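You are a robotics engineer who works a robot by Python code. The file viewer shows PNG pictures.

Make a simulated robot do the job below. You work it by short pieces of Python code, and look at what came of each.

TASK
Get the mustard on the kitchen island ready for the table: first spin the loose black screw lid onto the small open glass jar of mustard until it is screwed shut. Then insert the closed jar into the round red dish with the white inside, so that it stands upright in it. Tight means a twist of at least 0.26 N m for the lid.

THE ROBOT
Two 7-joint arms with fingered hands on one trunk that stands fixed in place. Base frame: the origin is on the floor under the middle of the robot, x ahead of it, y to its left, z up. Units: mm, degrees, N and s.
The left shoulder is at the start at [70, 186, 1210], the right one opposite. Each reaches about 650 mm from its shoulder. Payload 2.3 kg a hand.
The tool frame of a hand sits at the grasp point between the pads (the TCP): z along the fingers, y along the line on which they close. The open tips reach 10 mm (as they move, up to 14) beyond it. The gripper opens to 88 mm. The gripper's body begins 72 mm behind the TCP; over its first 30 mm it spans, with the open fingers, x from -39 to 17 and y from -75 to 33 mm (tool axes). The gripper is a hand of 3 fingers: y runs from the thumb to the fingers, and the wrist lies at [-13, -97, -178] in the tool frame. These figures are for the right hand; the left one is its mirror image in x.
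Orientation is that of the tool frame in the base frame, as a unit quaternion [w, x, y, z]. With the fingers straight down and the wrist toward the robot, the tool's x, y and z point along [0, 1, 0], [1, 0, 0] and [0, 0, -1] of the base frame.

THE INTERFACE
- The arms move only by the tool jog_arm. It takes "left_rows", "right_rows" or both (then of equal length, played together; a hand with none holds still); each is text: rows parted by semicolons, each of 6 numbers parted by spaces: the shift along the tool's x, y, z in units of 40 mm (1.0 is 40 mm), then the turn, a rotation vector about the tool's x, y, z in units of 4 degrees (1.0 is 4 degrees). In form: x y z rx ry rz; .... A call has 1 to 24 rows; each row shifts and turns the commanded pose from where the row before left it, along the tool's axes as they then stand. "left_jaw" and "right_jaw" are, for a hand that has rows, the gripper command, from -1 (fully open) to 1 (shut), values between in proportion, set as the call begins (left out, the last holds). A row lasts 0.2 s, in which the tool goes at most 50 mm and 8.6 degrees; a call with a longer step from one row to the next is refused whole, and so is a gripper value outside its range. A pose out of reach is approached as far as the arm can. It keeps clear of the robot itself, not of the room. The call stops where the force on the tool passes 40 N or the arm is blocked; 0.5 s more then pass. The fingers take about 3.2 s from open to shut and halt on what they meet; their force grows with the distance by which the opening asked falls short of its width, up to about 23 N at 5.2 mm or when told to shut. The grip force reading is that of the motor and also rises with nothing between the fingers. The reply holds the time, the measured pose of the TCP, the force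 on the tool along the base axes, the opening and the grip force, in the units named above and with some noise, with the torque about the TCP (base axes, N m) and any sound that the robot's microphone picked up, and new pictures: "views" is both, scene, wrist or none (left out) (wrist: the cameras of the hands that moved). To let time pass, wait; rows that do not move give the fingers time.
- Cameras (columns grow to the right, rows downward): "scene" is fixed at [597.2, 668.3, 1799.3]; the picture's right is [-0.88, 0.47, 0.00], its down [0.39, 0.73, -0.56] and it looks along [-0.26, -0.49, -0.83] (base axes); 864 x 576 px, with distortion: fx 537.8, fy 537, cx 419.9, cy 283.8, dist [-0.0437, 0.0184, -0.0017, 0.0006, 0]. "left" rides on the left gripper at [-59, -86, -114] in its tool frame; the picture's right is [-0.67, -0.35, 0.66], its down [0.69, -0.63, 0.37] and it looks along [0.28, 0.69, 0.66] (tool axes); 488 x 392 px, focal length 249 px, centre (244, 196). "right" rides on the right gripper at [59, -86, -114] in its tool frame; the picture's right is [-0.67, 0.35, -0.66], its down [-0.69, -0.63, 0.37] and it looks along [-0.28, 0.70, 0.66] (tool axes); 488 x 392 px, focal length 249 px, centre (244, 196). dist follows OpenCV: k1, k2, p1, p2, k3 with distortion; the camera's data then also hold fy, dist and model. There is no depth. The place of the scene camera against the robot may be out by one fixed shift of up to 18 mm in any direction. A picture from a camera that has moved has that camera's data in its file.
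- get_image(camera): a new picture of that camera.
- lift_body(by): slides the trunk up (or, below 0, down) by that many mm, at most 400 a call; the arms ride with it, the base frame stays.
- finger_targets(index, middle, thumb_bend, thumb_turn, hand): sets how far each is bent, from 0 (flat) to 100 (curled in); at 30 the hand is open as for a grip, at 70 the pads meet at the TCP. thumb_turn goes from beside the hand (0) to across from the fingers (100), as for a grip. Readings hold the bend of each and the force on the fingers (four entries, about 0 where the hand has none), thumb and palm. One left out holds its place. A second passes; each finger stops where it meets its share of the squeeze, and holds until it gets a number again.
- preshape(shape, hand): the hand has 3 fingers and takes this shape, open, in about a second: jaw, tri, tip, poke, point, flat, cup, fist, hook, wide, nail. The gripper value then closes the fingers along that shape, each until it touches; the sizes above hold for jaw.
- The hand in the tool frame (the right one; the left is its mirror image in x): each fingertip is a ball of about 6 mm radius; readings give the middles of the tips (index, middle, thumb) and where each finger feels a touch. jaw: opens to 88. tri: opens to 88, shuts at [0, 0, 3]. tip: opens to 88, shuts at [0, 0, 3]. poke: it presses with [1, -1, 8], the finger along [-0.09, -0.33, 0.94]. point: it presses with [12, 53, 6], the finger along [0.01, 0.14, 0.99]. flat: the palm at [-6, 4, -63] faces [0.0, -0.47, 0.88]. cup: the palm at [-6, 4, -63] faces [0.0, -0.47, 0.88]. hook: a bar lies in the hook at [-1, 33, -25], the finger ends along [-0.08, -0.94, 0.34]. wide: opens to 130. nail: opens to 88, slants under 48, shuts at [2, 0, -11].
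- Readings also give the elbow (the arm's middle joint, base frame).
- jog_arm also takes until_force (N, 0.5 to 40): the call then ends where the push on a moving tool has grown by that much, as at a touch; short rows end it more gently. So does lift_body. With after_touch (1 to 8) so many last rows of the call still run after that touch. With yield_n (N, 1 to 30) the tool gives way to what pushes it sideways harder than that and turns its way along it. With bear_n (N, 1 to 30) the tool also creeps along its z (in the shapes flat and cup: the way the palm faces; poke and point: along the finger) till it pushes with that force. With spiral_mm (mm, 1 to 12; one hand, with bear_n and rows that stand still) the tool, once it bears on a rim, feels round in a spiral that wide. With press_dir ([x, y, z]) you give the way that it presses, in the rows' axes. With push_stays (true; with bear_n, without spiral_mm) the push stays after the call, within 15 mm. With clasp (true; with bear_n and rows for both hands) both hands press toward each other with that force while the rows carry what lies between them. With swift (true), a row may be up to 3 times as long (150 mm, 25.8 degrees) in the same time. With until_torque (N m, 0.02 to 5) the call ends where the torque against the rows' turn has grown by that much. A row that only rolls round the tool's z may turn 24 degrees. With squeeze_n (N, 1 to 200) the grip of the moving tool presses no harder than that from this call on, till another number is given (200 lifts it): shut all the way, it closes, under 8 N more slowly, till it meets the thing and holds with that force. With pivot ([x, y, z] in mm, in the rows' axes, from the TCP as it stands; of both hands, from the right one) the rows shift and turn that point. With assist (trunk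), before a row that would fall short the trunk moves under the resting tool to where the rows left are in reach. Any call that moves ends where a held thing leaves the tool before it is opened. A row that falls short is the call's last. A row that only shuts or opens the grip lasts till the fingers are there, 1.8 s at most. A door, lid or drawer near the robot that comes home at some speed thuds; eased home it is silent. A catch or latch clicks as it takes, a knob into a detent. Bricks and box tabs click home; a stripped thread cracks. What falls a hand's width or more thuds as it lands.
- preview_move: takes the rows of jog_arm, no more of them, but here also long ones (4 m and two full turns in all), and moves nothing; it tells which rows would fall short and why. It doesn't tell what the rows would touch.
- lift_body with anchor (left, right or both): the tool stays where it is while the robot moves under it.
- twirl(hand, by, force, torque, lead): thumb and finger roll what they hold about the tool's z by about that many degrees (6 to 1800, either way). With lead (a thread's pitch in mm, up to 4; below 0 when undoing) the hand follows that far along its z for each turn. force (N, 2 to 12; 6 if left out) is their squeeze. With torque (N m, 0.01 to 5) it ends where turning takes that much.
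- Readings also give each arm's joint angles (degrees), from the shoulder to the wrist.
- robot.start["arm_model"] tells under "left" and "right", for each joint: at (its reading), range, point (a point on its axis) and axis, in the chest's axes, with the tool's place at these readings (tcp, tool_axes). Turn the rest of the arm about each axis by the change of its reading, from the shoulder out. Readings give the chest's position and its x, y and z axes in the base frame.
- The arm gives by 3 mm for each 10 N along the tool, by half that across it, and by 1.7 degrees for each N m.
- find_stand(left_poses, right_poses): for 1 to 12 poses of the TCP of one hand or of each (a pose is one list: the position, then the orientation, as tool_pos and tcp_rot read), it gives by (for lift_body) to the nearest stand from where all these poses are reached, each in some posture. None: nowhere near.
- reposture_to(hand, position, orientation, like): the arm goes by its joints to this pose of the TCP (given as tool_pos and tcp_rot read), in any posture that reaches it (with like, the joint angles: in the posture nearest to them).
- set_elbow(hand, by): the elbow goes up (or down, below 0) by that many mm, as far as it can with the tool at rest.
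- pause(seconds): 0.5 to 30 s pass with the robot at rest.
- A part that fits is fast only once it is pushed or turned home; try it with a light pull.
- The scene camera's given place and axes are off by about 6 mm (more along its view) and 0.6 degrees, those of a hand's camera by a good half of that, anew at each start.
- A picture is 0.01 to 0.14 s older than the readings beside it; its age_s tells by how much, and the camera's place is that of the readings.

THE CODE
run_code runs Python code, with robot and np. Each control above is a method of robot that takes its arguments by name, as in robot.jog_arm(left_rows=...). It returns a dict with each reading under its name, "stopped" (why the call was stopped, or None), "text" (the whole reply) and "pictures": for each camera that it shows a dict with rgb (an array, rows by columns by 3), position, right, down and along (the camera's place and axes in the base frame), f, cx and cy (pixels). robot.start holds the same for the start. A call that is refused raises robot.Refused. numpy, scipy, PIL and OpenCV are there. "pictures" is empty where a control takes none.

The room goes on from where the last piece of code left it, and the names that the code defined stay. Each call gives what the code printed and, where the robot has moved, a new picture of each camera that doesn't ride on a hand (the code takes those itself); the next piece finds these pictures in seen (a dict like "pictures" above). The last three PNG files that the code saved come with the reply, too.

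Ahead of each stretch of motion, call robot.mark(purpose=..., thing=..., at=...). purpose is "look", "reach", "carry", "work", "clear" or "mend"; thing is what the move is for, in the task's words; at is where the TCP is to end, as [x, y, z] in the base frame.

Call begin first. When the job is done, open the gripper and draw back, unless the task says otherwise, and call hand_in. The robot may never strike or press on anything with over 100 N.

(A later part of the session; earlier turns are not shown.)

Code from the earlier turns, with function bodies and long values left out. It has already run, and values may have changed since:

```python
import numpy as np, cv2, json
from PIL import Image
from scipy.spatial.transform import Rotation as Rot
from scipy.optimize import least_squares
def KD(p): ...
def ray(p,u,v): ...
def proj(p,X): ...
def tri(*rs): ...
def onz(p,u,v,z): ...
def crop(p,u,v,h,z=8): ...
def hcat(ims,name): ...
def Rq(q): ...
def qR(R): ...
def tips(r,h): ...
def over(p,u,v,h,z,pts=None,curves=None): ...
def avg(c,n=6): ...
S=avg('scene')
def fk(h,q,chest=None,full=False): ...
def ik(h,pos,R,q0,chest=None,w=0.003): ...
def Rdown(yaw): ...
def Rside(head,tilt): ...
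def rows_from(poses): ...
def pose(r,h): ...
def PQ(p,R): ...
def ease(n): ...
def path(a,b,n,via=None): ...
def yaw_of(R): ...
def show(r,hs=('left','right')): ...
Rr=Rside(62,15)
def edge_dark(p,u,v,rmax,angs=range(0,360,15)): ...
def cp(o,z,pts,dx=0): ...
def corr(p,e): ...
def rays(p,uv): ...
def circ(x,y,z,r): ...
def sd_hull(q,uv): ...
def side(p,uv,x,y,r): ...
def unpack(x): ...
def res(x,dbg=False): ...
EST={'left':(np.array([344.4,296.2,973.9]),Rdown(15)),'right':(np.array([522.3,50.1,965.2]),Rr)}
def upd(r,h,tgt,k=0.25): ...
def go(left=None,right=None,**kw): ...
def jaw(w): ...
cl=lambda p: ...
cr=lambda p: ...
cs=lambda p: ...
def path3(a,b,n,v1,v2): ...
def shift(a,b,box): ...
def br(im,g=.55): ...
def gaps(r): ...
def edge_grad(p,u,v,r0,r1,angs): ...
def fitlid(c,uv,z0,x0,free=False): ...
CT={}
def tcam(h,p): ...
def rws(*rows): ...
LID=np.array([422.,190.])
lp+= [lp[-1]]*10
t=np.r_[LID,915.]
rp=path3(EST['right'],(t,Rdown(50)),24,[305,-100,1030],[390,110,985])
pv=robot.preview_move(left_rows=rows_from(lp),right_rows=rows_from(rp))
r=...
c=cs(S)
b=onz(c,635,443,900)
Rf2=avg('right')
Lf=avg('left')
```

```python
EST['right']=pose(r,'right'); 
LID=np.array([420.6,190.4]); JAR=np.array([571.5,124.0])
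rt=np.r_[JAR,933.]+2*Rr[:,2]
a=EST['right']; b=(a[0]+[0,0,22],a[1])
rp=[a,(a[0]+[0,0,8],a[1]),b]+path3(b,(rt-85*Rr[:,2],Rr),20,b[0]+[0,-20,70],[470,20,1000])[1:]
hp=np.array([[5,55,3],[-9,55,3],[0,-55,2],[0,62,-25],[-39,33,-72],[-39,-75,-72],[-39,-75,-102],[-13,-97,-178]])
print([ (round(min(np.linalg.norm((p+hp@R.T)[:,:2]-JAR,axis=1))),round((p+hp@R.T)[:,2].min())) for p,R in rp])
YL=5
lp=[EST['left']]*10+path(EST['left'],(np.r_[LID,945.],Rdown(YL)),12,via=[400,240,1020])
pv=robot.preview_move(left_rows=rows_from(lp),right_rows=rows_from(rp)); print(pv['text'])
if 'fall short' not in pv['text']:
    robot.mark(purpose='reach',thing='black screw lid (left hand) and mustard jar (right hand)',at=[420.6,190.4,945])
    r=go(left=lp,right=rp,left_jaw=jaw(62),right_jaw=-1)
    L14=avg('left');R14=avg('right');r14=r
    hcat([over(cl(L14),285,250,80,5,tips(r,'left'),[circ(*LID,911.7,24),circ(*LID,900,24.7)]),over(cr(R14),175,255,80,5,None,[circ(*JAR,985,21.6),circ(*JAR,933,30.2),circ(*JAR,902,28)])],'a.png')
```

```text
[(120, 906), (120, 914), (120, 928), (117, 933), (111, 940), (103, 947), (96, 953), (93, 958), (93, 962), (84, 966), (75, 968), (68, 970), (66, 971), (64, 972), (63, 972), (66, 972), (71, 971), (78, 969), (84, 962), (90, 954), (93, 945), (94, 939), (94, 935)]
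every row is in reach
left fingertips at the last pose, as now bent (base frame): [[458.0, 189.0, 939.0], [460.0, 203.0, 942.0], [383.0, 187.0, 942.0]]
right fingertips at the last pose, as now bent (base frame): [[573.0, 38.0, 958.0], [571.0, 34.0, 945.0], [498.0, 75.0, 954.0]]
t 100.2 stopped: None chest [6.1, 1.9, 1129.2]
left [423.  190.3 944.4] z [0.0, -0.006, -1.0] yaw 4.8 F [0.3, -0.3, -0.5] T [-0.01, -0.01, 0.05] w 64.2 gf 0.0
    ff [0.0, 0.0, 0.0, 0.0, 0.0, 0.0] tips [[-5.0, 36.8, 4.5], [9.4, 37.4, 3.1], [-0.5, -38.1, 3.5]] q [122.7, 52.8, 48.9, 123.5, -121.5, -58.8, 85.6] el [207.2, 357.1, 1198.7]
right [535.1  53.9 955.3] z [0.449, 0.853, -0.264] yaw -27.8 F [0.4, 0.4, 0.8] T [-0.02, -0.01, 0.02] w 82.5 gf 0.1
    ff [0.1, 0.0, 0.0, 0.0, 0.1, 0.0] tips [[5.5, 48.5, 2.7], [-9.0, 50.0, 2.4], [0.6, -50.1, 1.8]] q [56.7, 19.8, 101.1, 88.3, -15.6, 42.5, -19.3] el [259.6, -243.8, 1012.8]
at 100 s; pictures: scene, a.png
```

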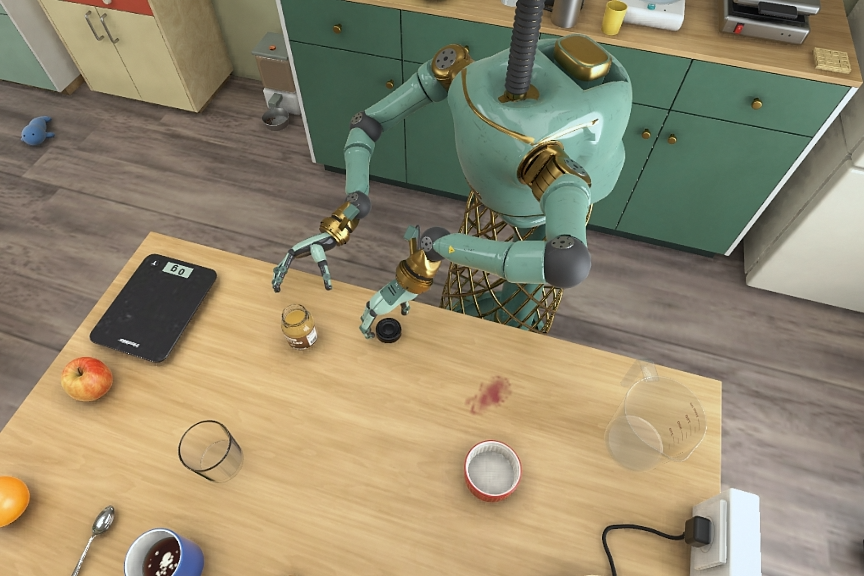

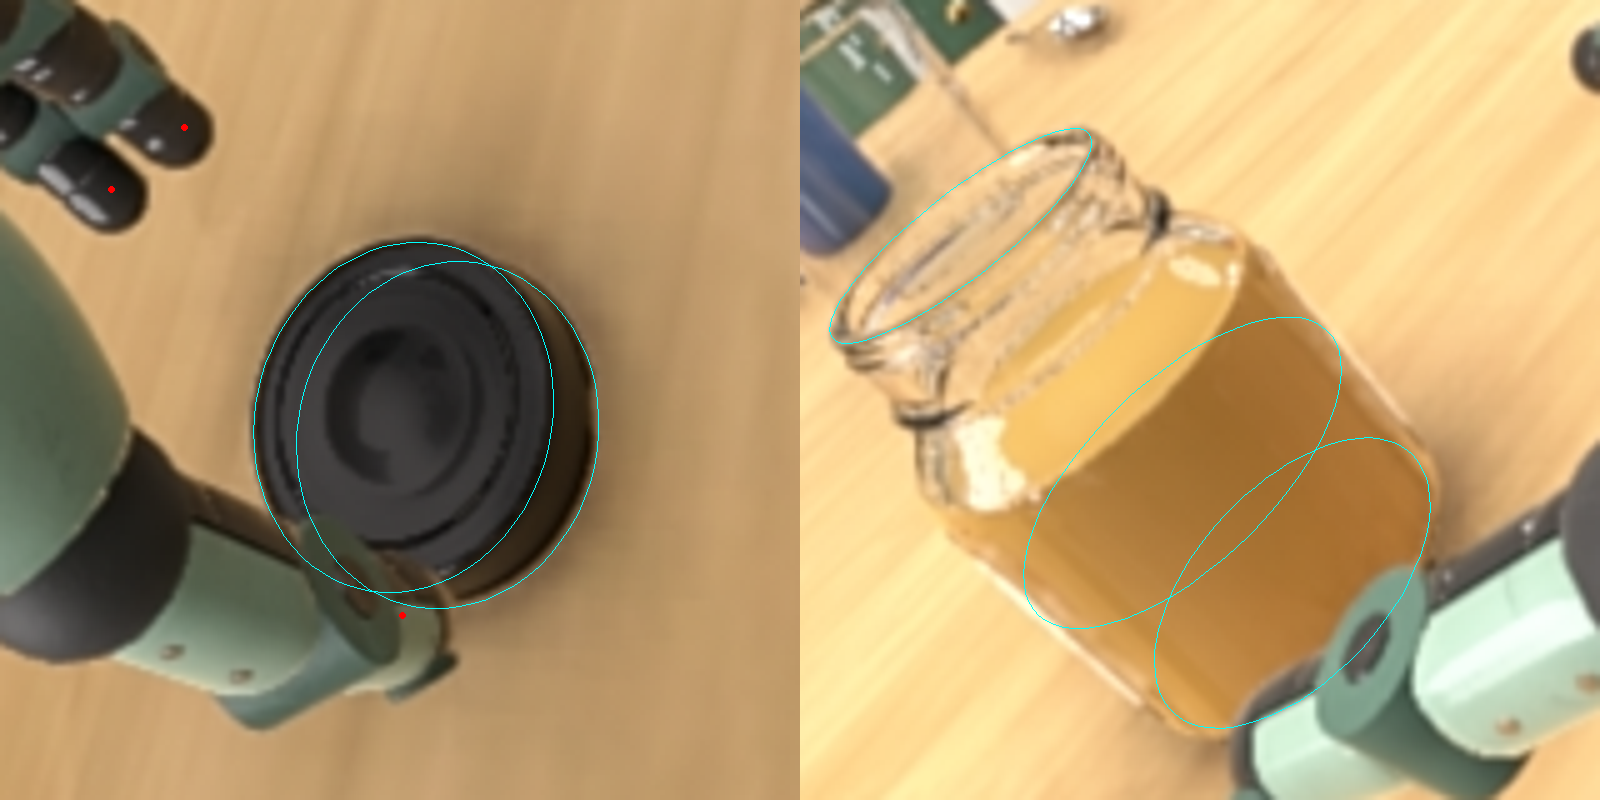

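```python
c=tcam('left',L14)
uv=edge_dark(c,289,253,45,range(160,410,10)); 
f=lambda x: sd_hull(proj(c,np.r_[circ(x[0],x[1],44.6,24.7),circ(x[0],x[1],44.6-11.7,24.2)]),uv)
s=least_squares(f,[0,0],loss='soft_l1'); print(s.x,np.sqrt(np.mean(s.fun**2)))
p,R=EST['left']; LIDn=p+R@np.r_[s.x,44.6]; print(LIDn,p)
lt=np.r_[LIDn[:2],911.5]-Rdown(YL)@[0.8,0,0]
robot.mark(purpose='reach',thing='black screw lid (left hand) and mustard jar (right hand)',at=[float(lt[0]),float(lt[1]),909])
r=go(left=path(EST['left'],(lt,Rdown(YL)),9,via=lt+[0,0,16]),right=path(EST['right'],(rt,Rr),9,via=rt-42*Rr[:,2]),left_jaw=jaw(57),right_jaw=-1)
if not r['stopped']:
    r=robot.jog_arm(right_rows=rws(*[[0,0,0]]*3),right_jaw=1,squeeze_n=200); show(r,['right'])
    r=robot.jog_arm(left_rows=rws([0,0,1],*[[0,0,0]]*4),bear_n=3); show(r,['left'])
    if r['left_mean force'][2]>0.7:
        r=robot.jog_arm(left_rows=rws(*[[0,0,0]]*5),left_jaw=1,squeeze_n=5,bear_n=3); show(r); print(r.get('left_touch'),r.get('left_mean force'))
L15=avg('left');R15=avg('right');r15=r;c=tcam('left',L15)
hcat([br(over(c,262,250,70,6,np.array(r['left_fingertips']),[circ(.8,0,9.3,24.7),circ(.8,0,9.3-11.7,24)])),over(cr(R15),205,200,105,4,None,[circ(*JAR,985,21.6),circ(*JAR,933,30.2)])],'a.png')
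```

```text
[-0.56 -0.64] 0.9947656486087888
[420.61 189.7  900.25] [421.2  190.38 944.85]
t 103.1 stopped: None chest [6.3, 1.9, 1129.5]
left [421.6 188.6 911.7] z [0.001, 0.001, -1.0] yaw 5.1 F [-0.1, 0.1, -0.3] T [-0.02, -0.02, 0.02] w 58.7 gf 0.1
    ff [0.1, 0.0, 0.1, 0.1, 0.0, 0.0] tips [[-5.0, 34.1, 4.2], [9.3, 34.9, 3.2], [-0.2, -34.8, 3.2]] q [116.2, 50.6, 47.4, 123.0, -130.1, -57.7, 92.6] el [219.6, 350.4, 1186.3]
right [571.2 125.3 933.4] z [0.447, 0.855, -0.263] yaw -27.6 F [-0.2, 0.4, 0.2] T [0.0, -0.02, 0.01] w 82.5 gf 0.1
    ff [0.1, 0.0, 0.0, 0.0, 0.0, 0.0] tips [[5.5, 48.5, 2.7], [-9.0, 50.0, 2.4], [0.6, -50.1, 1.8]] q [58.7, -4.6, 101.4, 51.0, -25.3, 30.5, -11.0] el [265.9, -145.3, 1015.5]
t 105.1 stopped: None chest [6.5, 2.3, 1129.5]
right [571.5 125.6 933.2] z [0.447, 0.855, -0.263] yaw -27.6 F [0.8, 0.8, 0.7] T [0.0, -0.01, 0.04] w 47.6 gf 23.3
    ff [14.8, 7.6, 0.0, 0.0, 22.9, 0.1] tips [[4.6, 33.5, 2.7], [-8.8, 35.1, 4.2], [0.5, -30.3, 2.3]] q [58.7, -4.6, 101.4, 51.0, -25.3, 30.4, -10.9] el [265.9, -145.3, 1015.5]
t 106.6 stopped: None chest [4.9, 3.2, 1130.2]
left [422.8 188.8 908.8] z [0.006, 0.003, -1.0] yaw 5.3 F [-0.7, 0.1, 3.0] T [0.05, -0.11, 0.03] w 55.8 gf 0.0
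    ff [0.2, 2.6, 0.1, 0.0, 0.1, 0.0] tips [[-4.9, 34.4, 2.9], [9.3, 34.9, 3.2], [0.5, -34.9, 1.5]] q [115.6, 50.4, 47.4, 122.9, -131.0, -57.6, 93.2] el [220.4, 354.2, 1181.9]
t 108.4 stopped: None chest [4.8, 2.7, 1130.3]
left [423.1 188.9 909.2] z [0.004, 0.004, -1.0] yaw 5.3 F [-0.3, 0.6, 3.4] T [-0.02, 0.0, -0.01] w 45.5 gf 5.4
    ff [3.6, 2.2, 0.0, 0.0, 5.5, 0.0] tips [[-4.1, 28.7, 3.9], [9.4, 28.7, 2.4], [0.2, -29.5, 3.0]] q [115.7, 50.6, 47.3, 122.8, -130.8, -57.4, 92.9] el [220.1, 355.1, 1182.6]
right [571.1 125.1 933.4] z [0.448, 0.854, -0.265] yaw -27.7 F [-0.2, 0.9, 0.3] T [0.0, -0.03, -0.01] w 47.5 gf 22.8
    ff [15.0, 7.7, 0.0, 0.1, 23.0, 0.0] tips [[4.6, 33.5, 2.7], [-8.8, 35.1, 4.2], [0.5, -30.3, 2.3]] q [58.7, -4.7, 101.4, 50.7, -25.4, 30.3, -10.8] el [265.9, -145.3, 1015.5]
[[-5.0, 27.0, 5.7], [6.7, 26.5, 5.0], [-1.2, -27.3, 3.6]] [-0.1, 0.07, 3.57]
at 108 s; pictures: scene, a.png
```

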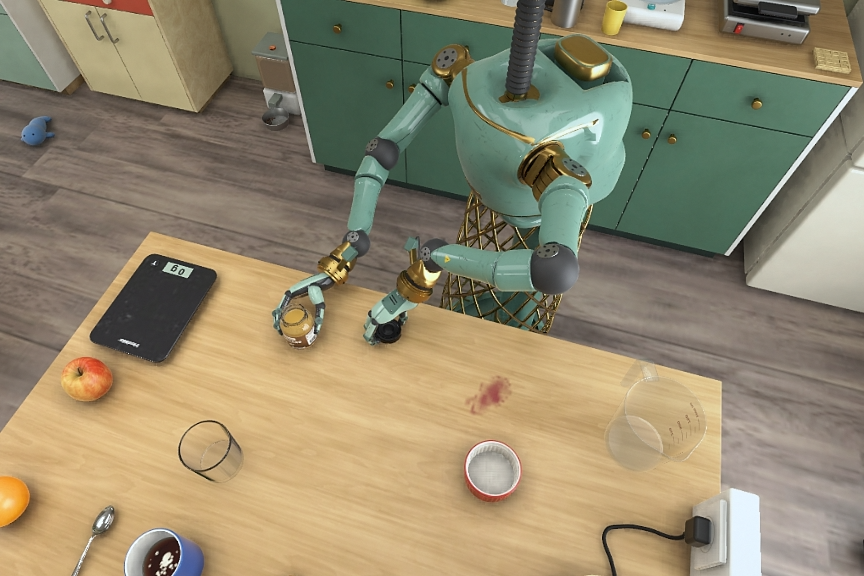

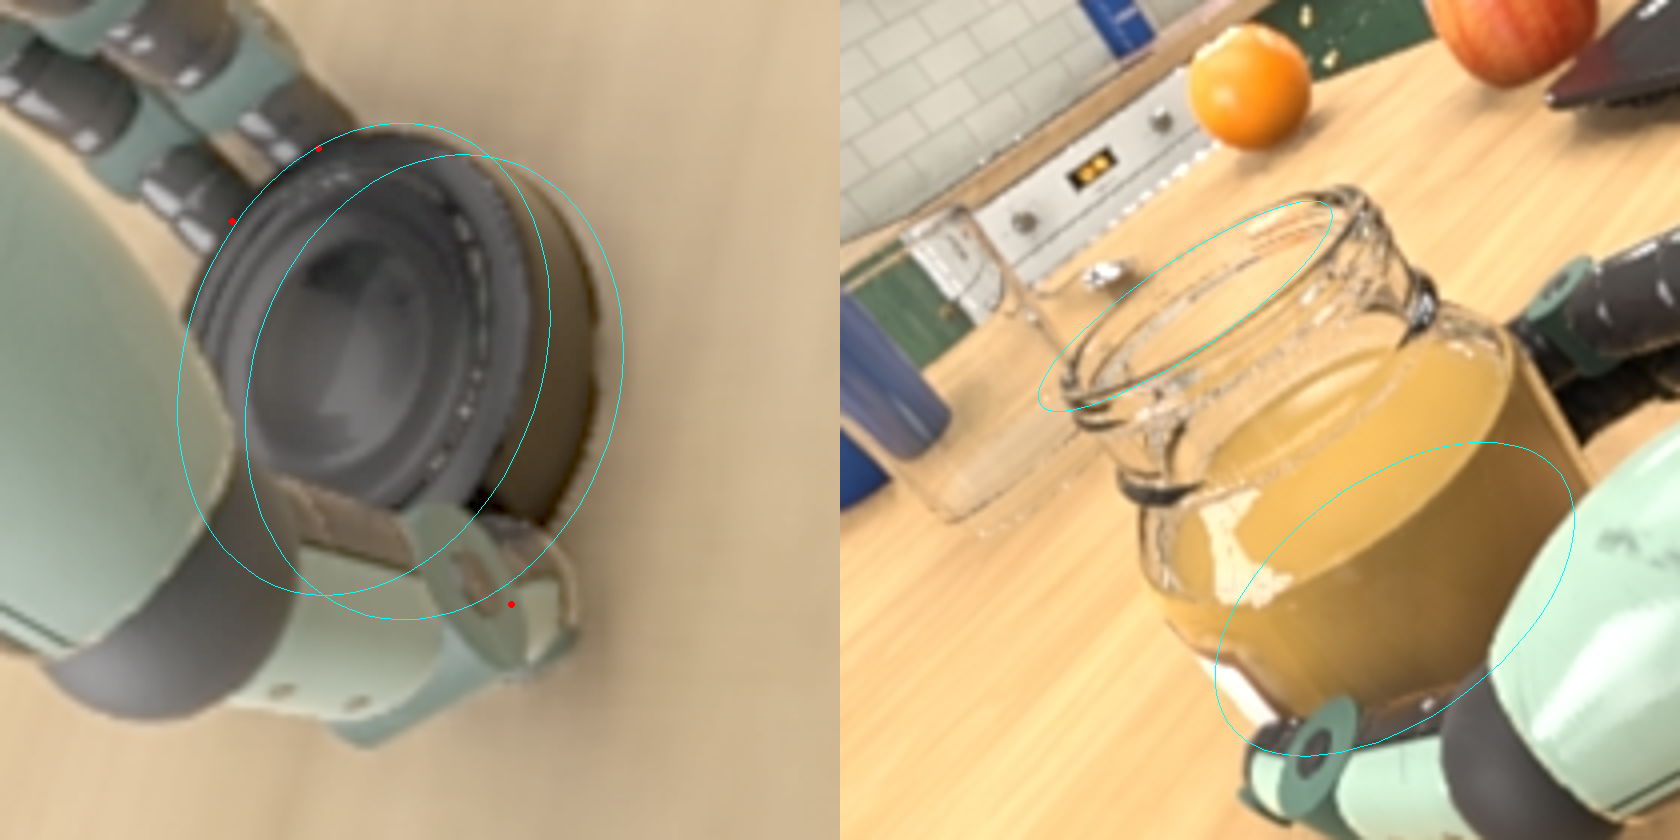

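```python
JAR=np.array([573.6,122.9]); off=np.array([2.5,-0.3,0]); Y0=40
t=np.r_[JAR,1002.]-Rdown(Y0)@off
robot.mark(purpose='carry',thing='black screw lid',at=t.tolist())
r=robot.jog_arm(left_rows=rws([0,0,-3],[0,0,-5],[0,0,-7],[0,0,-7])); show(r,['left']); print(r.get('left_touch'))
La=avg('left'); lbox=(235,205,290,262); sh=shift(L15,La,lbox); print(sh)
if not r['stopped'] and np.abs(sh[1]).max()<1.3:
    EST['left']=pose(r,'left')
    lp=path3(EST['left'],(t,Rdown(Y0)),14,EST['left'][0]+[0,0,80],t+[-70,40,30])
    pv=robot.preview_move(left_rows=rows_from(lp)); print(pv['text'][:100])
    if 'fall short' not in pv['text']:
        r=go(left=lp); print(r['text'])
r16=r;L16=avg('left');R16=avg('right');S16=avg('scene'); print(shift(La,L16,lbox))
p,R=EST['left']; c=p+R@off
cv=[circ(c[0],c[1],c[2]+2.4,24),circ(c[0],c[1],c[2]-9.3,24.7),circ(*JAR,985,21.6)]
hcat([over(cl(L16),285,250,80,5,None,cv),over(cr(R16),190,160,80,5,None,cv)],'a.png')
hcat([crop(L16,285,250,64,7),crop(R16,195,160,64,7)],'b.png')
```

```text
t 109.5 stopped: None chest [5.3, 2.9, 1130.2]
left [420.7 189.1 931.4] z [0.003, 0.003, -1.0] yaw 5.0 F [0.1, 0.3, 0.1] T [0.01, 0.03, -0.01] w 45.3 gf 5.7
    ff [2.7, 1.4, 0.0, 0.1, 4.4, 0.1] tips [[-4.1, 28.7, 3.9], [9.4, 28.7, 2.4], [0.2, -29.5, 3.0]] q [120.3, 51.3, 47.9, 123.8, -125.3, -58.6, 89.6] el [214.2, 350.7, 1196.4]
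[[-3.5, 24.9, 4.7], [8.0, 25.2, 3.7], [0.4, -24.1, 1.8]]
(0.958, array([0.23, 0.24], dtype=float32))
every row is in reach
left fingertips at the last pose, as now bent (base frame): [[601.0, 136.0, 99
t 112.9 stopped: None chest [7.9, 0.6, 1131.2]
left [ 579.8  118.5 1001.6] z [-0.001, -0.002, -1.0] yaw 40.1 F [0.2, -0.2, -0.4] T [0.0, 0.02, -0.02] w 45.8 gf 4.3
    ff [2.8, 1.9, 0.0, 0.1, 4.7, 0.1] tips [[-4.1, 28.7, 3.9], [8.7, 28.8, 2.2], [0.2, -29.5, 3.0]] q [103.0, -6.5, 58.8, 23.1, -89.8, -75.6, 70.6] el [292.3, 139.3, 1169.2]
time_s: 112.9
left_tool_pos: [579.8, 118.5, 1001.6]
left_tcp_rot: [0.0, 0.422, 0.907, -0.001]
left_contact_force: [0.2, -0.2, -0.4]
left_wrist_torque: [0.0, 0.02, -0.02]
left_grip_width: 45.8
left_grip_force: 4.3
left_shape: jaw
left_bend: [49.0, 49.0, 49.0, 100.0]
left_finger forces: [2.8, 1.9, 0.0, 0.1, 4.7, 0.1]
left_fingertips: [[-4.1, 28.7, 3.9], [8.7, 28.8, 2.2], [0.2, -29.5, 3.0]]
left_touch: [[-3.3, 25.0, 3.9], [8.5, 24.7, 2.9], [0.2, -25.0, 2.0]]
left_joint angles: [103.0, -6.5, 58.8, 23.1, -89.8, -75.6, 70.6]
left_elbow: [292.3, 139.3, 1169.2]
right_tool_pos: [571.5, 124.9, 933.3]
right_tcp_rot: [-0.314, 0.681, 0.411, 0.519]
right_contact_force: [0.8, -0.2, 1.1]
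right_wrist_torque: [-0.03, -0.03, -0.01]
right_grip_width: 47.4
right_grip_force: 22.6
right_shape: jaw
right_bend: [46.0, 44.0, 54.0, 100.0]
right_finger forces: [14.7, 7.8, 0.1, 0.0, 23.0, 0.1]
right_fingertips: [[4.6, 33.5, 2.7], [-8.8, 35.1, 4.2], [0.5, -30.3, 2.3]]
right_touch: [[3.5, 30.9, -0.1], [-10.2, 32.2, 1.9], [-0.6, -26.9, -0.3]]
right_joint angles: [58.7, -4.8, 101.4, 51.0, -25.4, 30.7, -10.9]
right_elbow: [264.9, -142.2, 1016.0]
left joints allow a turn about the tool's z of: [70.0, 0.0]
trunk travel left (down, up): [-688.0, 152.0]
chest position: [7.9, 0.6, 1131.2]
chest axes: [[1.0, -0.0001, -0.0064], [0.0001, 1.0, -0.0008], [0.0064, 0.0008, 1.0]]
(0.936, array([-0.21,  0.13], dtype=float32))
at 113 s; pictures: scene, a.png, b.png
```

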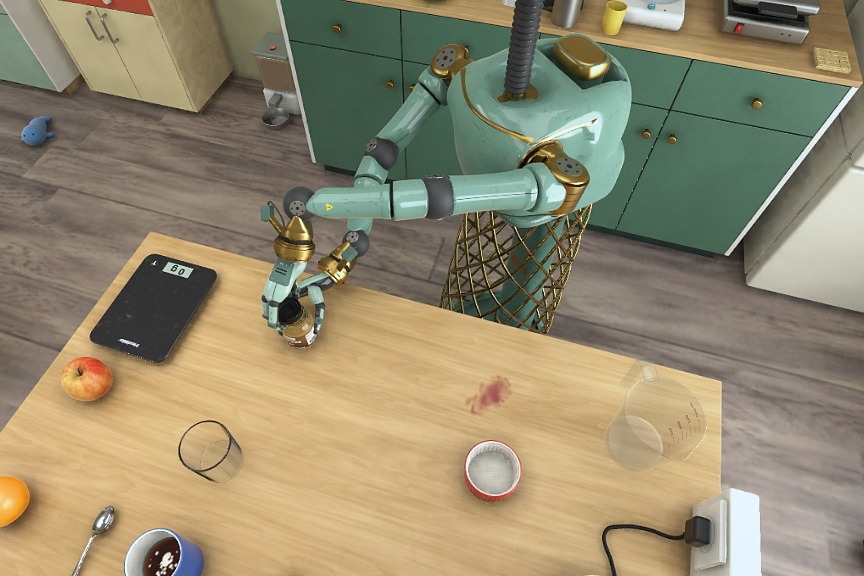

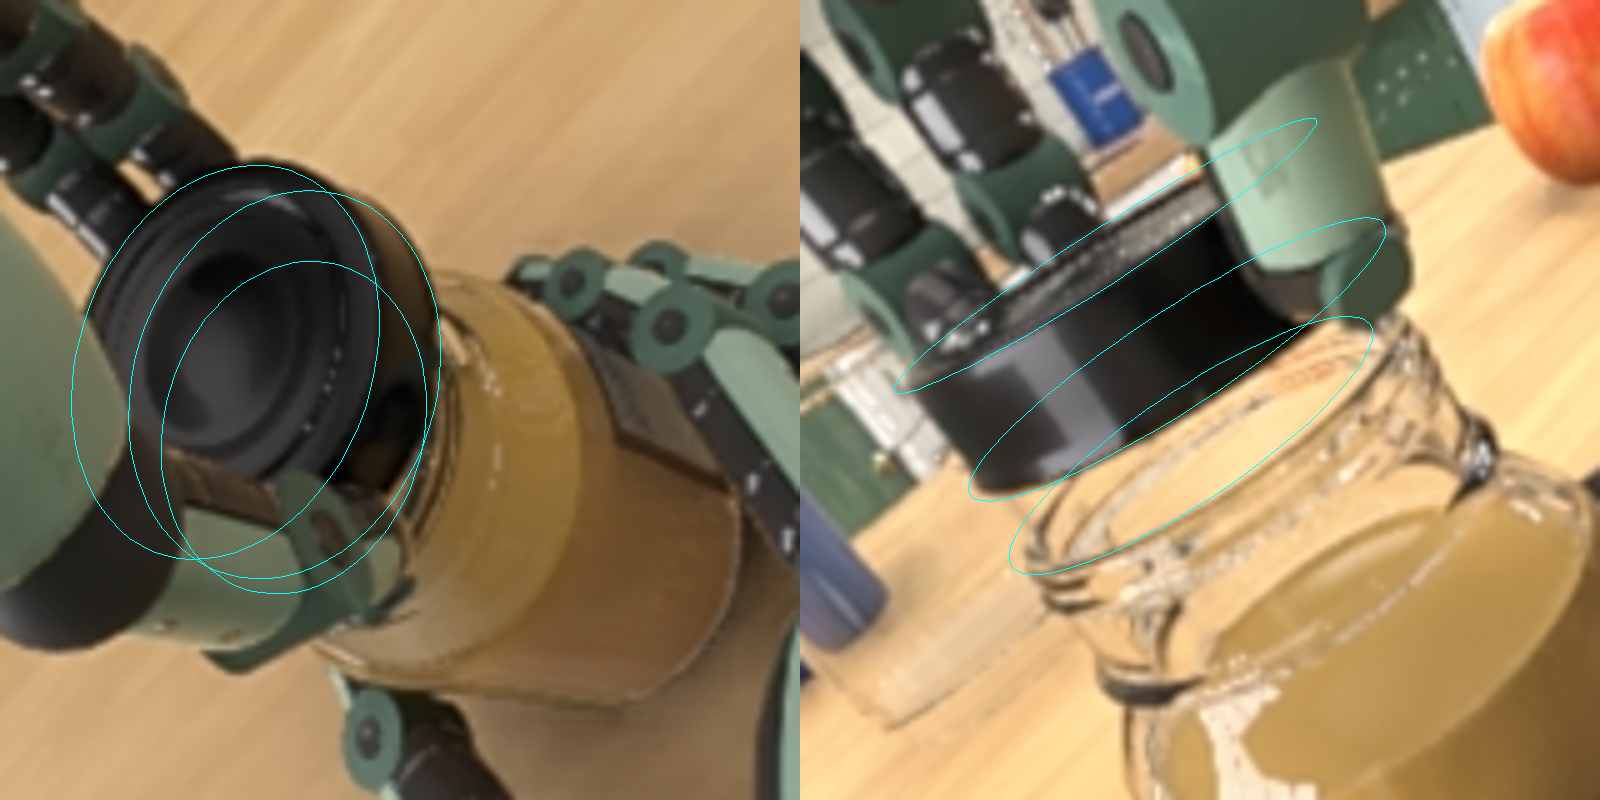

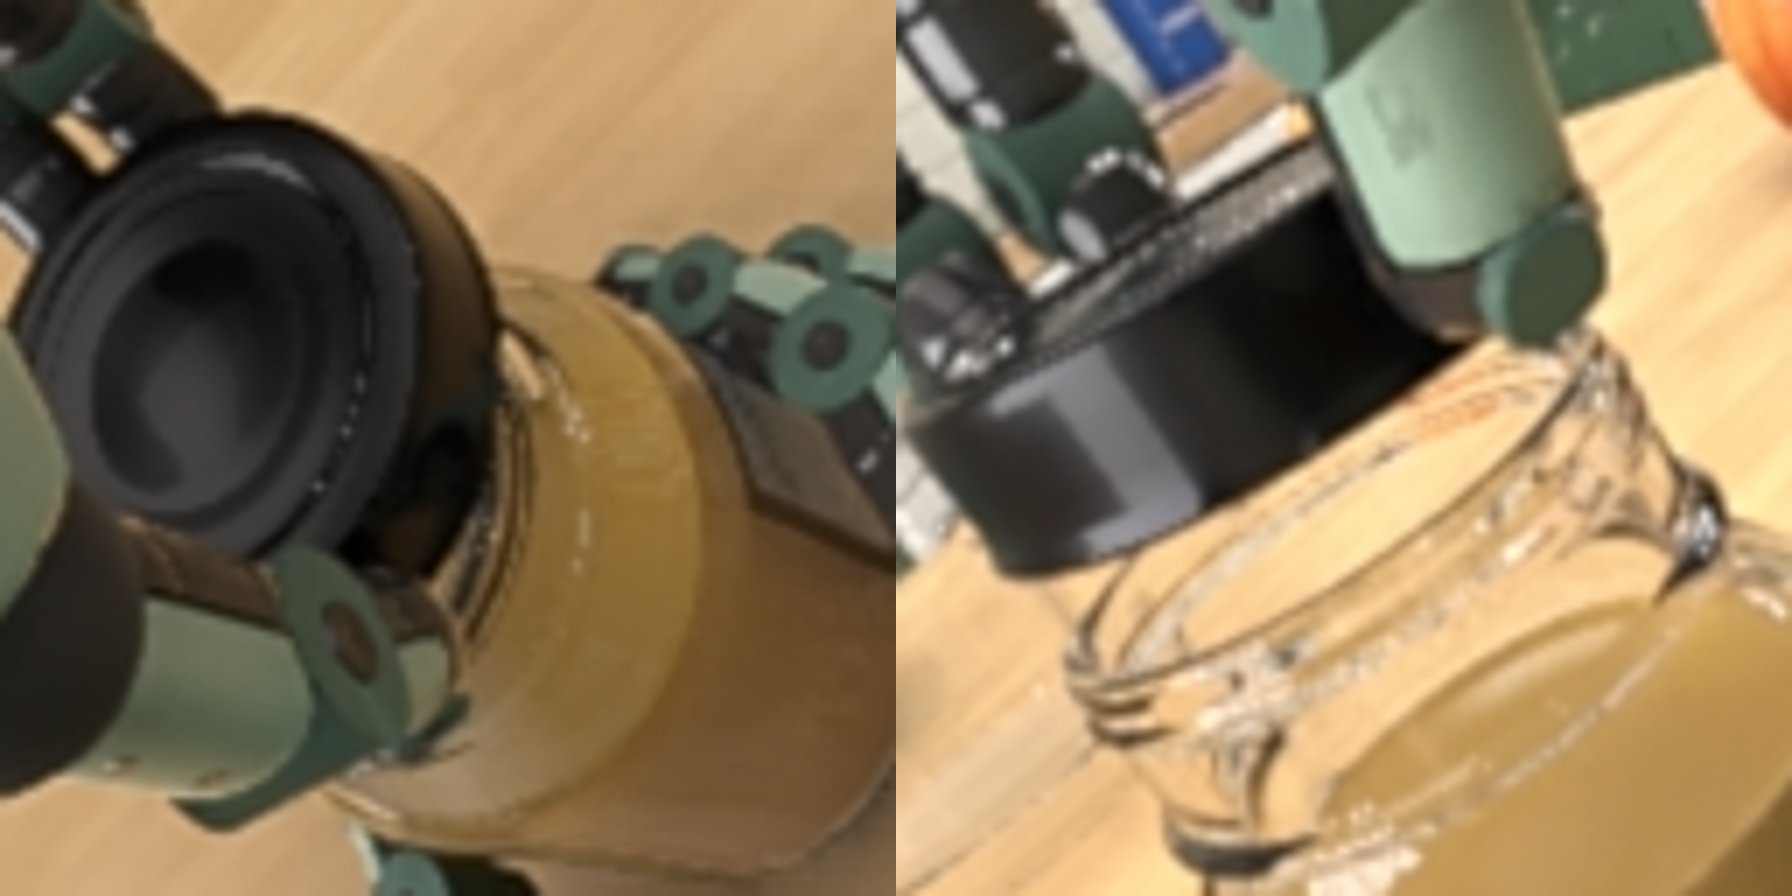

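```python
br(crop(L16,290,250,78,8),.7).save('a.png')
br(crop(R16,200,180,78,8),.9).save('b.png')
crop(S16,295,322,34,26).resize((1088,1088)).save('c.png')
print(L16['position'],R16['position'])
p,R=pose(r16,'left'); print(L16['position']-R@CT['left']['position'], fk('left',r16['left_joint angles'],np.array(r16['chest position']))[0])
```

```text
[ 553.4   18.5 1116. ] [ 451.8   79.1 1019.1]
[ 580.16  118.03 1001.64] [ 577.3   118.94 1007.29]
at 113 s; pictures: a.png, b.png, c.png
```

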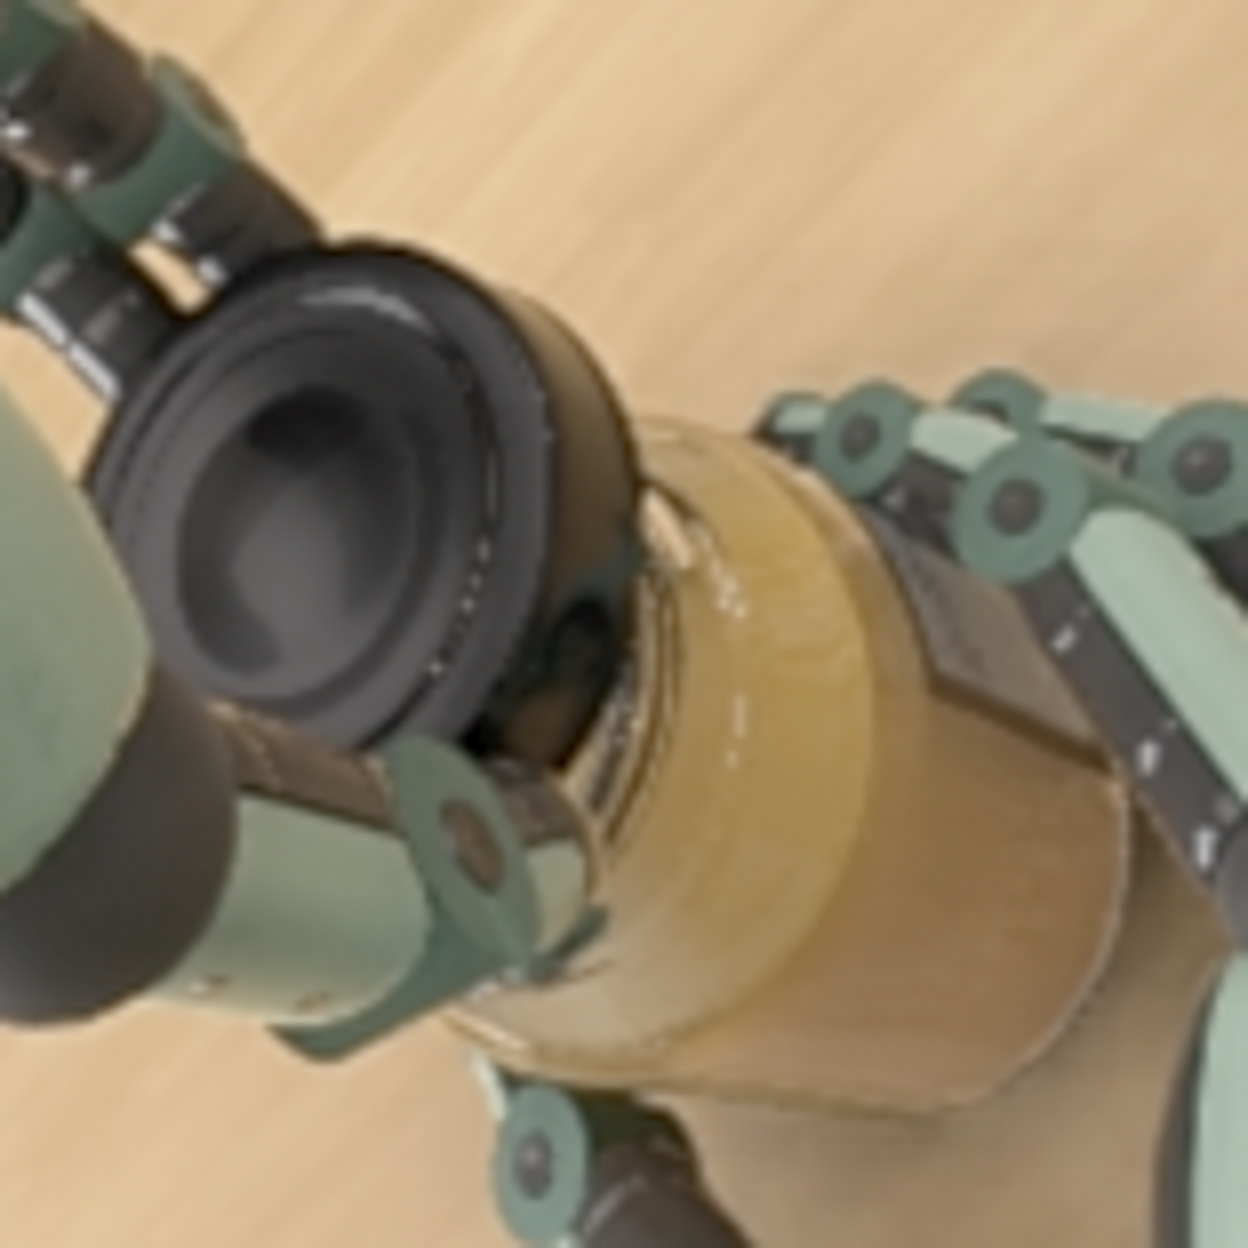

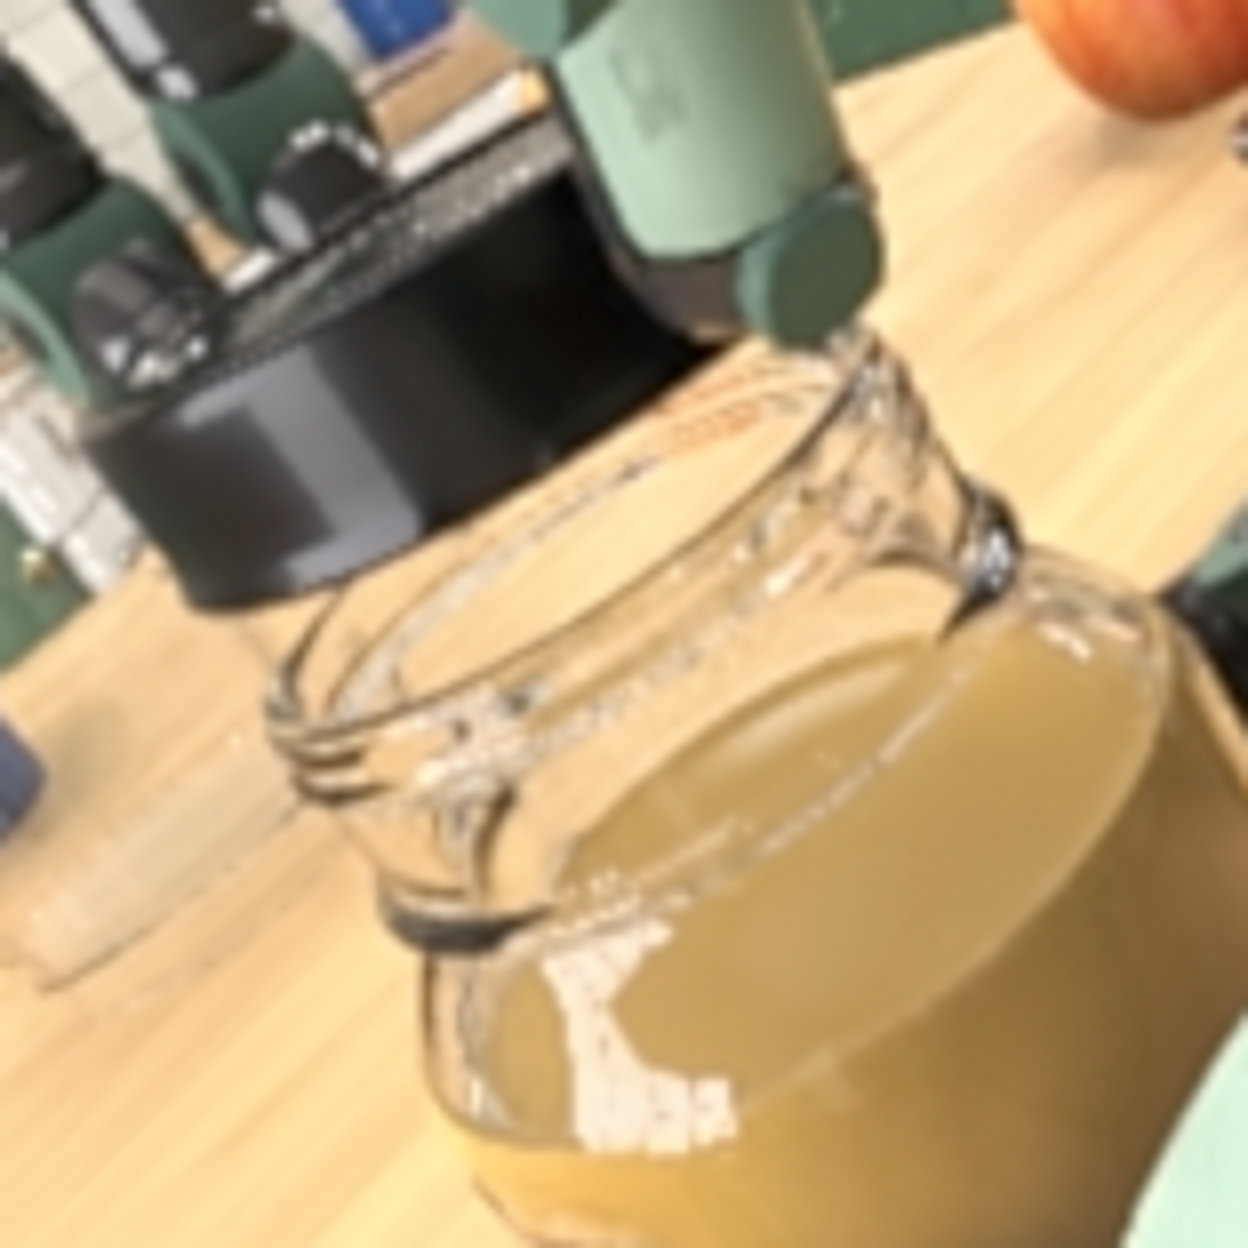

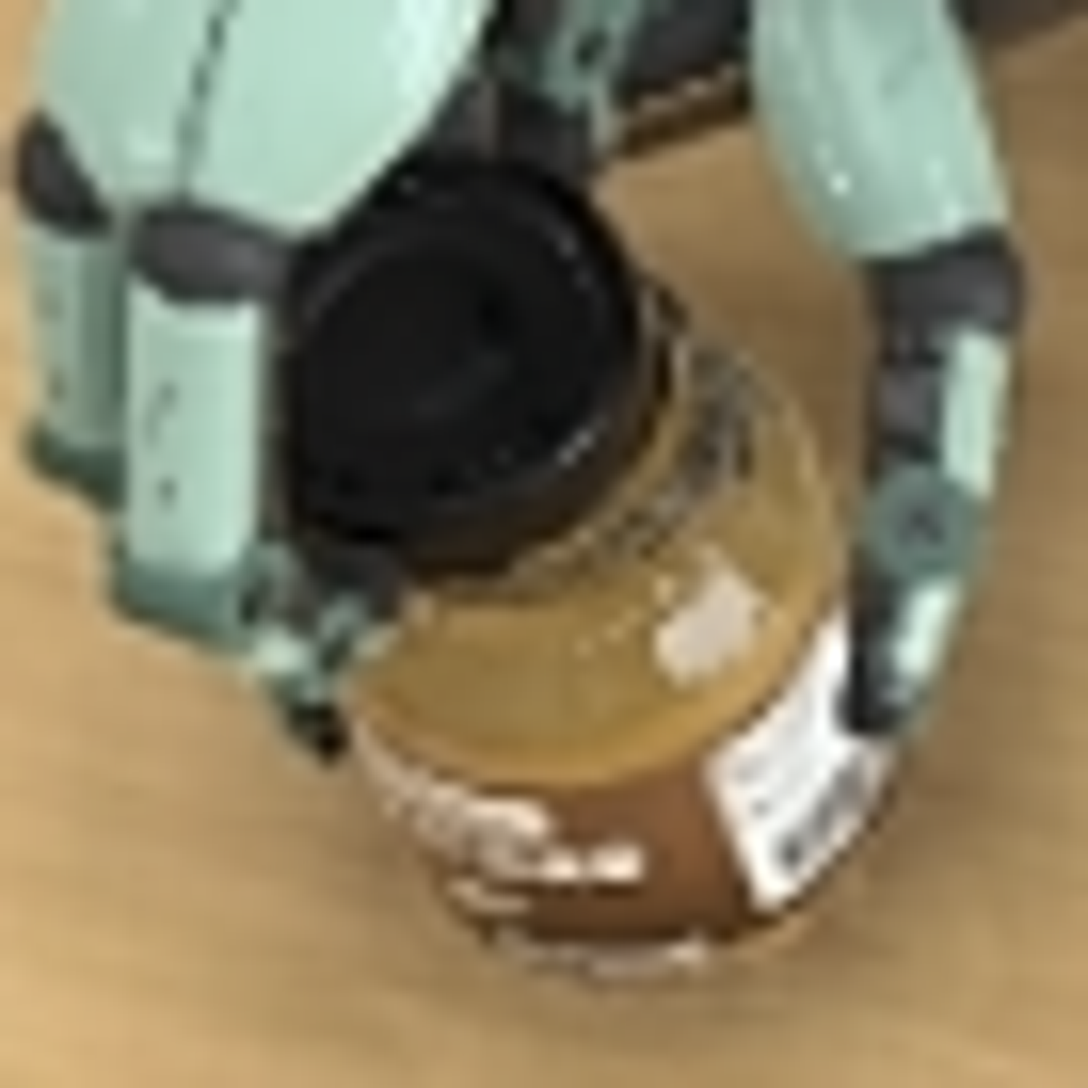

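```python
def tcirc(c,tilt,h,r):
    Rt=Rot.from_rotvec(np.radians([-tilt[1],tilt[0],0])).as_matrix(); return circ(0,0,h,r)@Rt.T+c
oL,oR,oS=(212,172),(122,102),(261,288)
OB=[('L','ltop',cp(oL,8,[(85,490),(125,395),(200,312),(290,255),(370,238),(440,258),(500,310),(540,390),(553,480),(540,580),(500,680)])),
('L','lbot',cp(oL,8,[(530,300),(590,355),(630,440),(642,520),(635,620),(605,710),(565,770)])),
('L','surf',cp(oL,8,[(760,490),(830,570),(868,680),(865,790),(825,900),(750,990),(670,1040)])),
('L','body',cp(oL,8,[(700,1095),(820,1108),(900,1112),(790,462),(850,505)])),
('L','foot',cp(oL,8,[(1127,810),(1120,910),(1075,1010),(1000,1085)])),
('R','mouth',cp(oR,8,[(266,715),(290,655),(335,595),(872,335),(320,738),(420,722),(540,668),(660,585),(770,480),(840,395)])),
('R','surf',cp(oR,8,[(560,870),(640,765),(1120,640),(1160,690),(1130,790),(1040,910),(920,1010),(780,1090)][2:])),
('R','lbot',cp(oR,8,[(190,603),(240,612),(330,585),(430,538),(540,475),(640,410),(725,345)])),
('R','ltop',cp(oR,8,[(85,435),(250,280),(340,222),(450,163),(545,115),(200,395),(310,345),(450,260),(560,180)])),
('R','body',cp((100,95),4,[(1195,655),(1245,722),(1545,390),(1585,465)],840)),
('S','ltop',cp(oS,16,[(520,170),(590,210),(635,300),(620,400),(550,485),(450,525),(330,515)])),
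('S','lbot',cp(oS,16,[(668,370),(640,450),(570,535),(470,580)])),
('S','surf',cp(oS,16,[(380,690),(480,740),(590,745),(700,700),(790,600),(815,520)]))]
C0={'L':cl(L16),'R':cr(R16),'S':cs(S16)}
nm='jx jy jtx jty lx ly lz ltx lty lrt lrb lh mr jh sr sh br'.split()
p0=np.array([574,122,0,0,578,120,992,0,0,24,24.7,11.7,21.6,85.2,28,57,30.2]); sg0=np.array([20,20,1,1,20,20,3,1.5,1.5,.5,.5,1,.4,1,2,10,.3])
def model(x):
    g=dict(zip(nm,x)); J=np.array([g['jx'],g['jy'],900+g['jh']]); jt=(g['jtx'],g['jty']); Lc=np.array([g['lx'],g['ly'],g['lz']]); lt_=(g['ltx'],g['lty'])
    return {'ltop':tcirc(Lc,lt_,g['lh'],g['lrt']),'lbot':tcirc(Lc,lt_,0,g['lrb']),'mouth':tcirc(J,jt,0,g['mr']),'surf':tcirc(J,jt,g['sh']-g['jh'],g['sr']),
      'foot':tcirc(J,jt,3-g['jh'],g['br']-1),'body':np.r_[tcirc(J,jt,-95,g['br']),tcirc(J,jt,-15,g['br'])]}
def cams(x):
    o={}
    for i,k in enumerate(C0): o[k]=dict(C0[k]); o[k]['position']=C0[k]['position']+x[len(nm)+3*i:len(nm)+3*i+3]
    return o
def f(x):
    M=model(x);Cc=cams(x)
    return np.concatenate([(x[:len(nm)]-p0)/sg0,x[len(nm):]/1.5]+[sd_hull(proj(Cc[k],M[w]),uv)/(.5 if k=='S' else .9) for k,w,uv in OB])
s=least_squares(f,np.r_[p0,np.zeros(9)],loss='soft_l1'); cov=np.linalg.inv(s.jac.T@s.jac)
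print({k:(round(float(v),1),round(float(np.sqrt(c_)),1)) for k,v,c_ in zip(nm,s.x,np.diag(cov))}, s.x[len(nm):], np.sqrt(np.mean(s.fun**2)))
print('lid-jar',s.x[4:6]-s.x[:2],[np.sqrt(cov[i,i]+cov[i+4,i+4]-2*cov[i,i+4]) for i in (0,1)])
M=model(s.x);Cc=cams(s.x);cv=[M[k] for k in ('ltop','lbot','mouth','surf','foot')]; fit16=s.x
hcat([over(Cc['L'],290,250,78,5,None,cv),over(Cc['R'],200,180,78,5,None,cv)],'a.png')
```

```text
{'jx': (571.3, 1.2), 'jy': (121.6, 1.2), 'jtx': (-0.4, 0.5), 'jty': (-0.3, 0.4), 'lx': (578.1, 1.2), 'ly': (120.5, 1.3), 'lz': (992.2, 0.7), 'ltx': (0.5, 0.5), 'lty': (-0.7, 0.6), 'lrt': (23.7, 0.2), 'lrb': (24.5, 0.3), 'lh': (11.4, 0.3), 'mr': (21.6, 0.3), 'jh': (85.1, 0.7), 'sr': (27.2, 0.4), 'sh': (57.5, 1.0), 'br': (30.2, 0.2)} [-1.48 -0.69  0.82  0.71  1.77  0.04  0.44 -0.55  0.3 ] 0.5745237648020537
lid-jar [ 6.83 -1.11] [np.float64(0.49832261528426164), np.float64(0.4157025193098976)]
at 113 s; pictures: a.png
```

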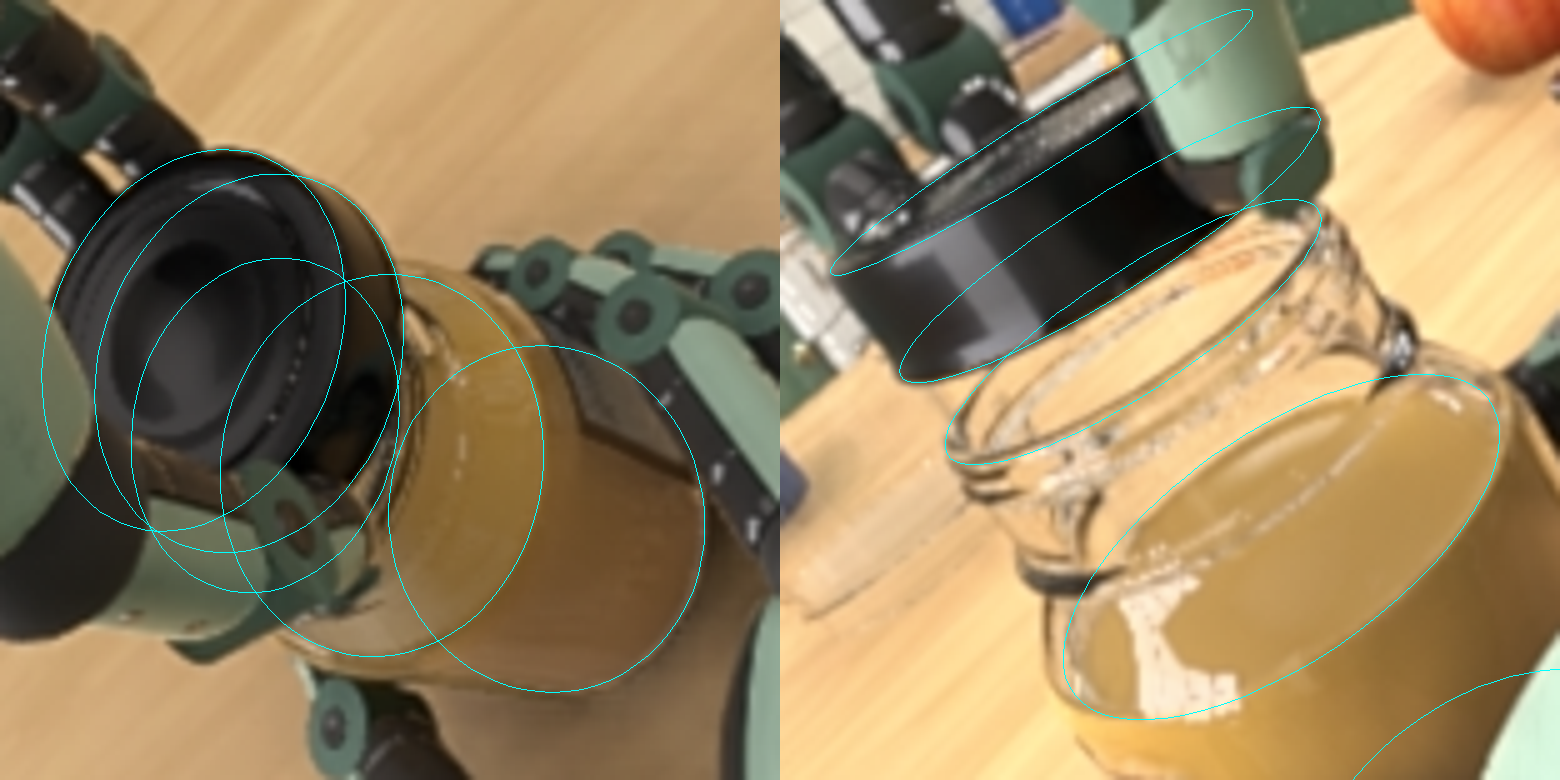

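```python
off=np.array([2.5,-0.3,0])
p,R=pose(r16,'left'); c=p+R@off+[-6.8,1.1,-5.0]; Rn=Rdown(45)
robot.mark(purpose='carry',thing='black screw lid',at=(c-Rn@off-[0,0,8]).tolist())
r=go(left=path((p,R),(c-Rn@off,Rn),4))
r17=r;L17=avg('left');R17=avg('right');S17=avg('scene')
x=fit16.copy(); x[4:7]+=[-6.8,1.1,-5]; M=model(x); Cc=cams(x); cv=[M[k] for k in ('ltop','lbot','mouth','surf','foot')]
# left camera placed so that the lid stays where it is in its picture
cL=dict(Cc['L']); Rz=Rot.from_euler('z',4.9,degrees=True).as_matrix()
cL['position']=x[4:7]+Rz@(cL['position']-fit16[4:7])
for k in ('right','down','along'): cL[k]=Rz@cL[k]
cL['rgb']=L17['rgb']; cR=dict(Cc['R']); cR['rgb']=R17['rgb']
hcat([over(cL,290,250,78,6,None,cv),over(cR,200,180,78,6,None,cv)],'a.png')
```

```text
t 114.3 stopped: None chest [7.9, 0.5, 1131.2]
left [573.6 120.5 996.4] z [-0.004, -0.0, -1.0] yaw 44.8 F [-0.1, -1.4, -1.0] T [-0.03, 0.0, -0.02] w 45.3 gf 5.3
    ff [3.0, 1.6, 0.0, 0.1, 4.7, 0.0] tips [[-4.1, 28.7, 3.9], [8.7, 28.8, 2.2], [-2.0, -29.5, 2.2]] q [102.6, -7.4, 57.7, 22.9, -89.9, -78.2, 75.2] el [289.6, 137.1, 1169.0]
at 114 s; pictures: scene, a.png
```

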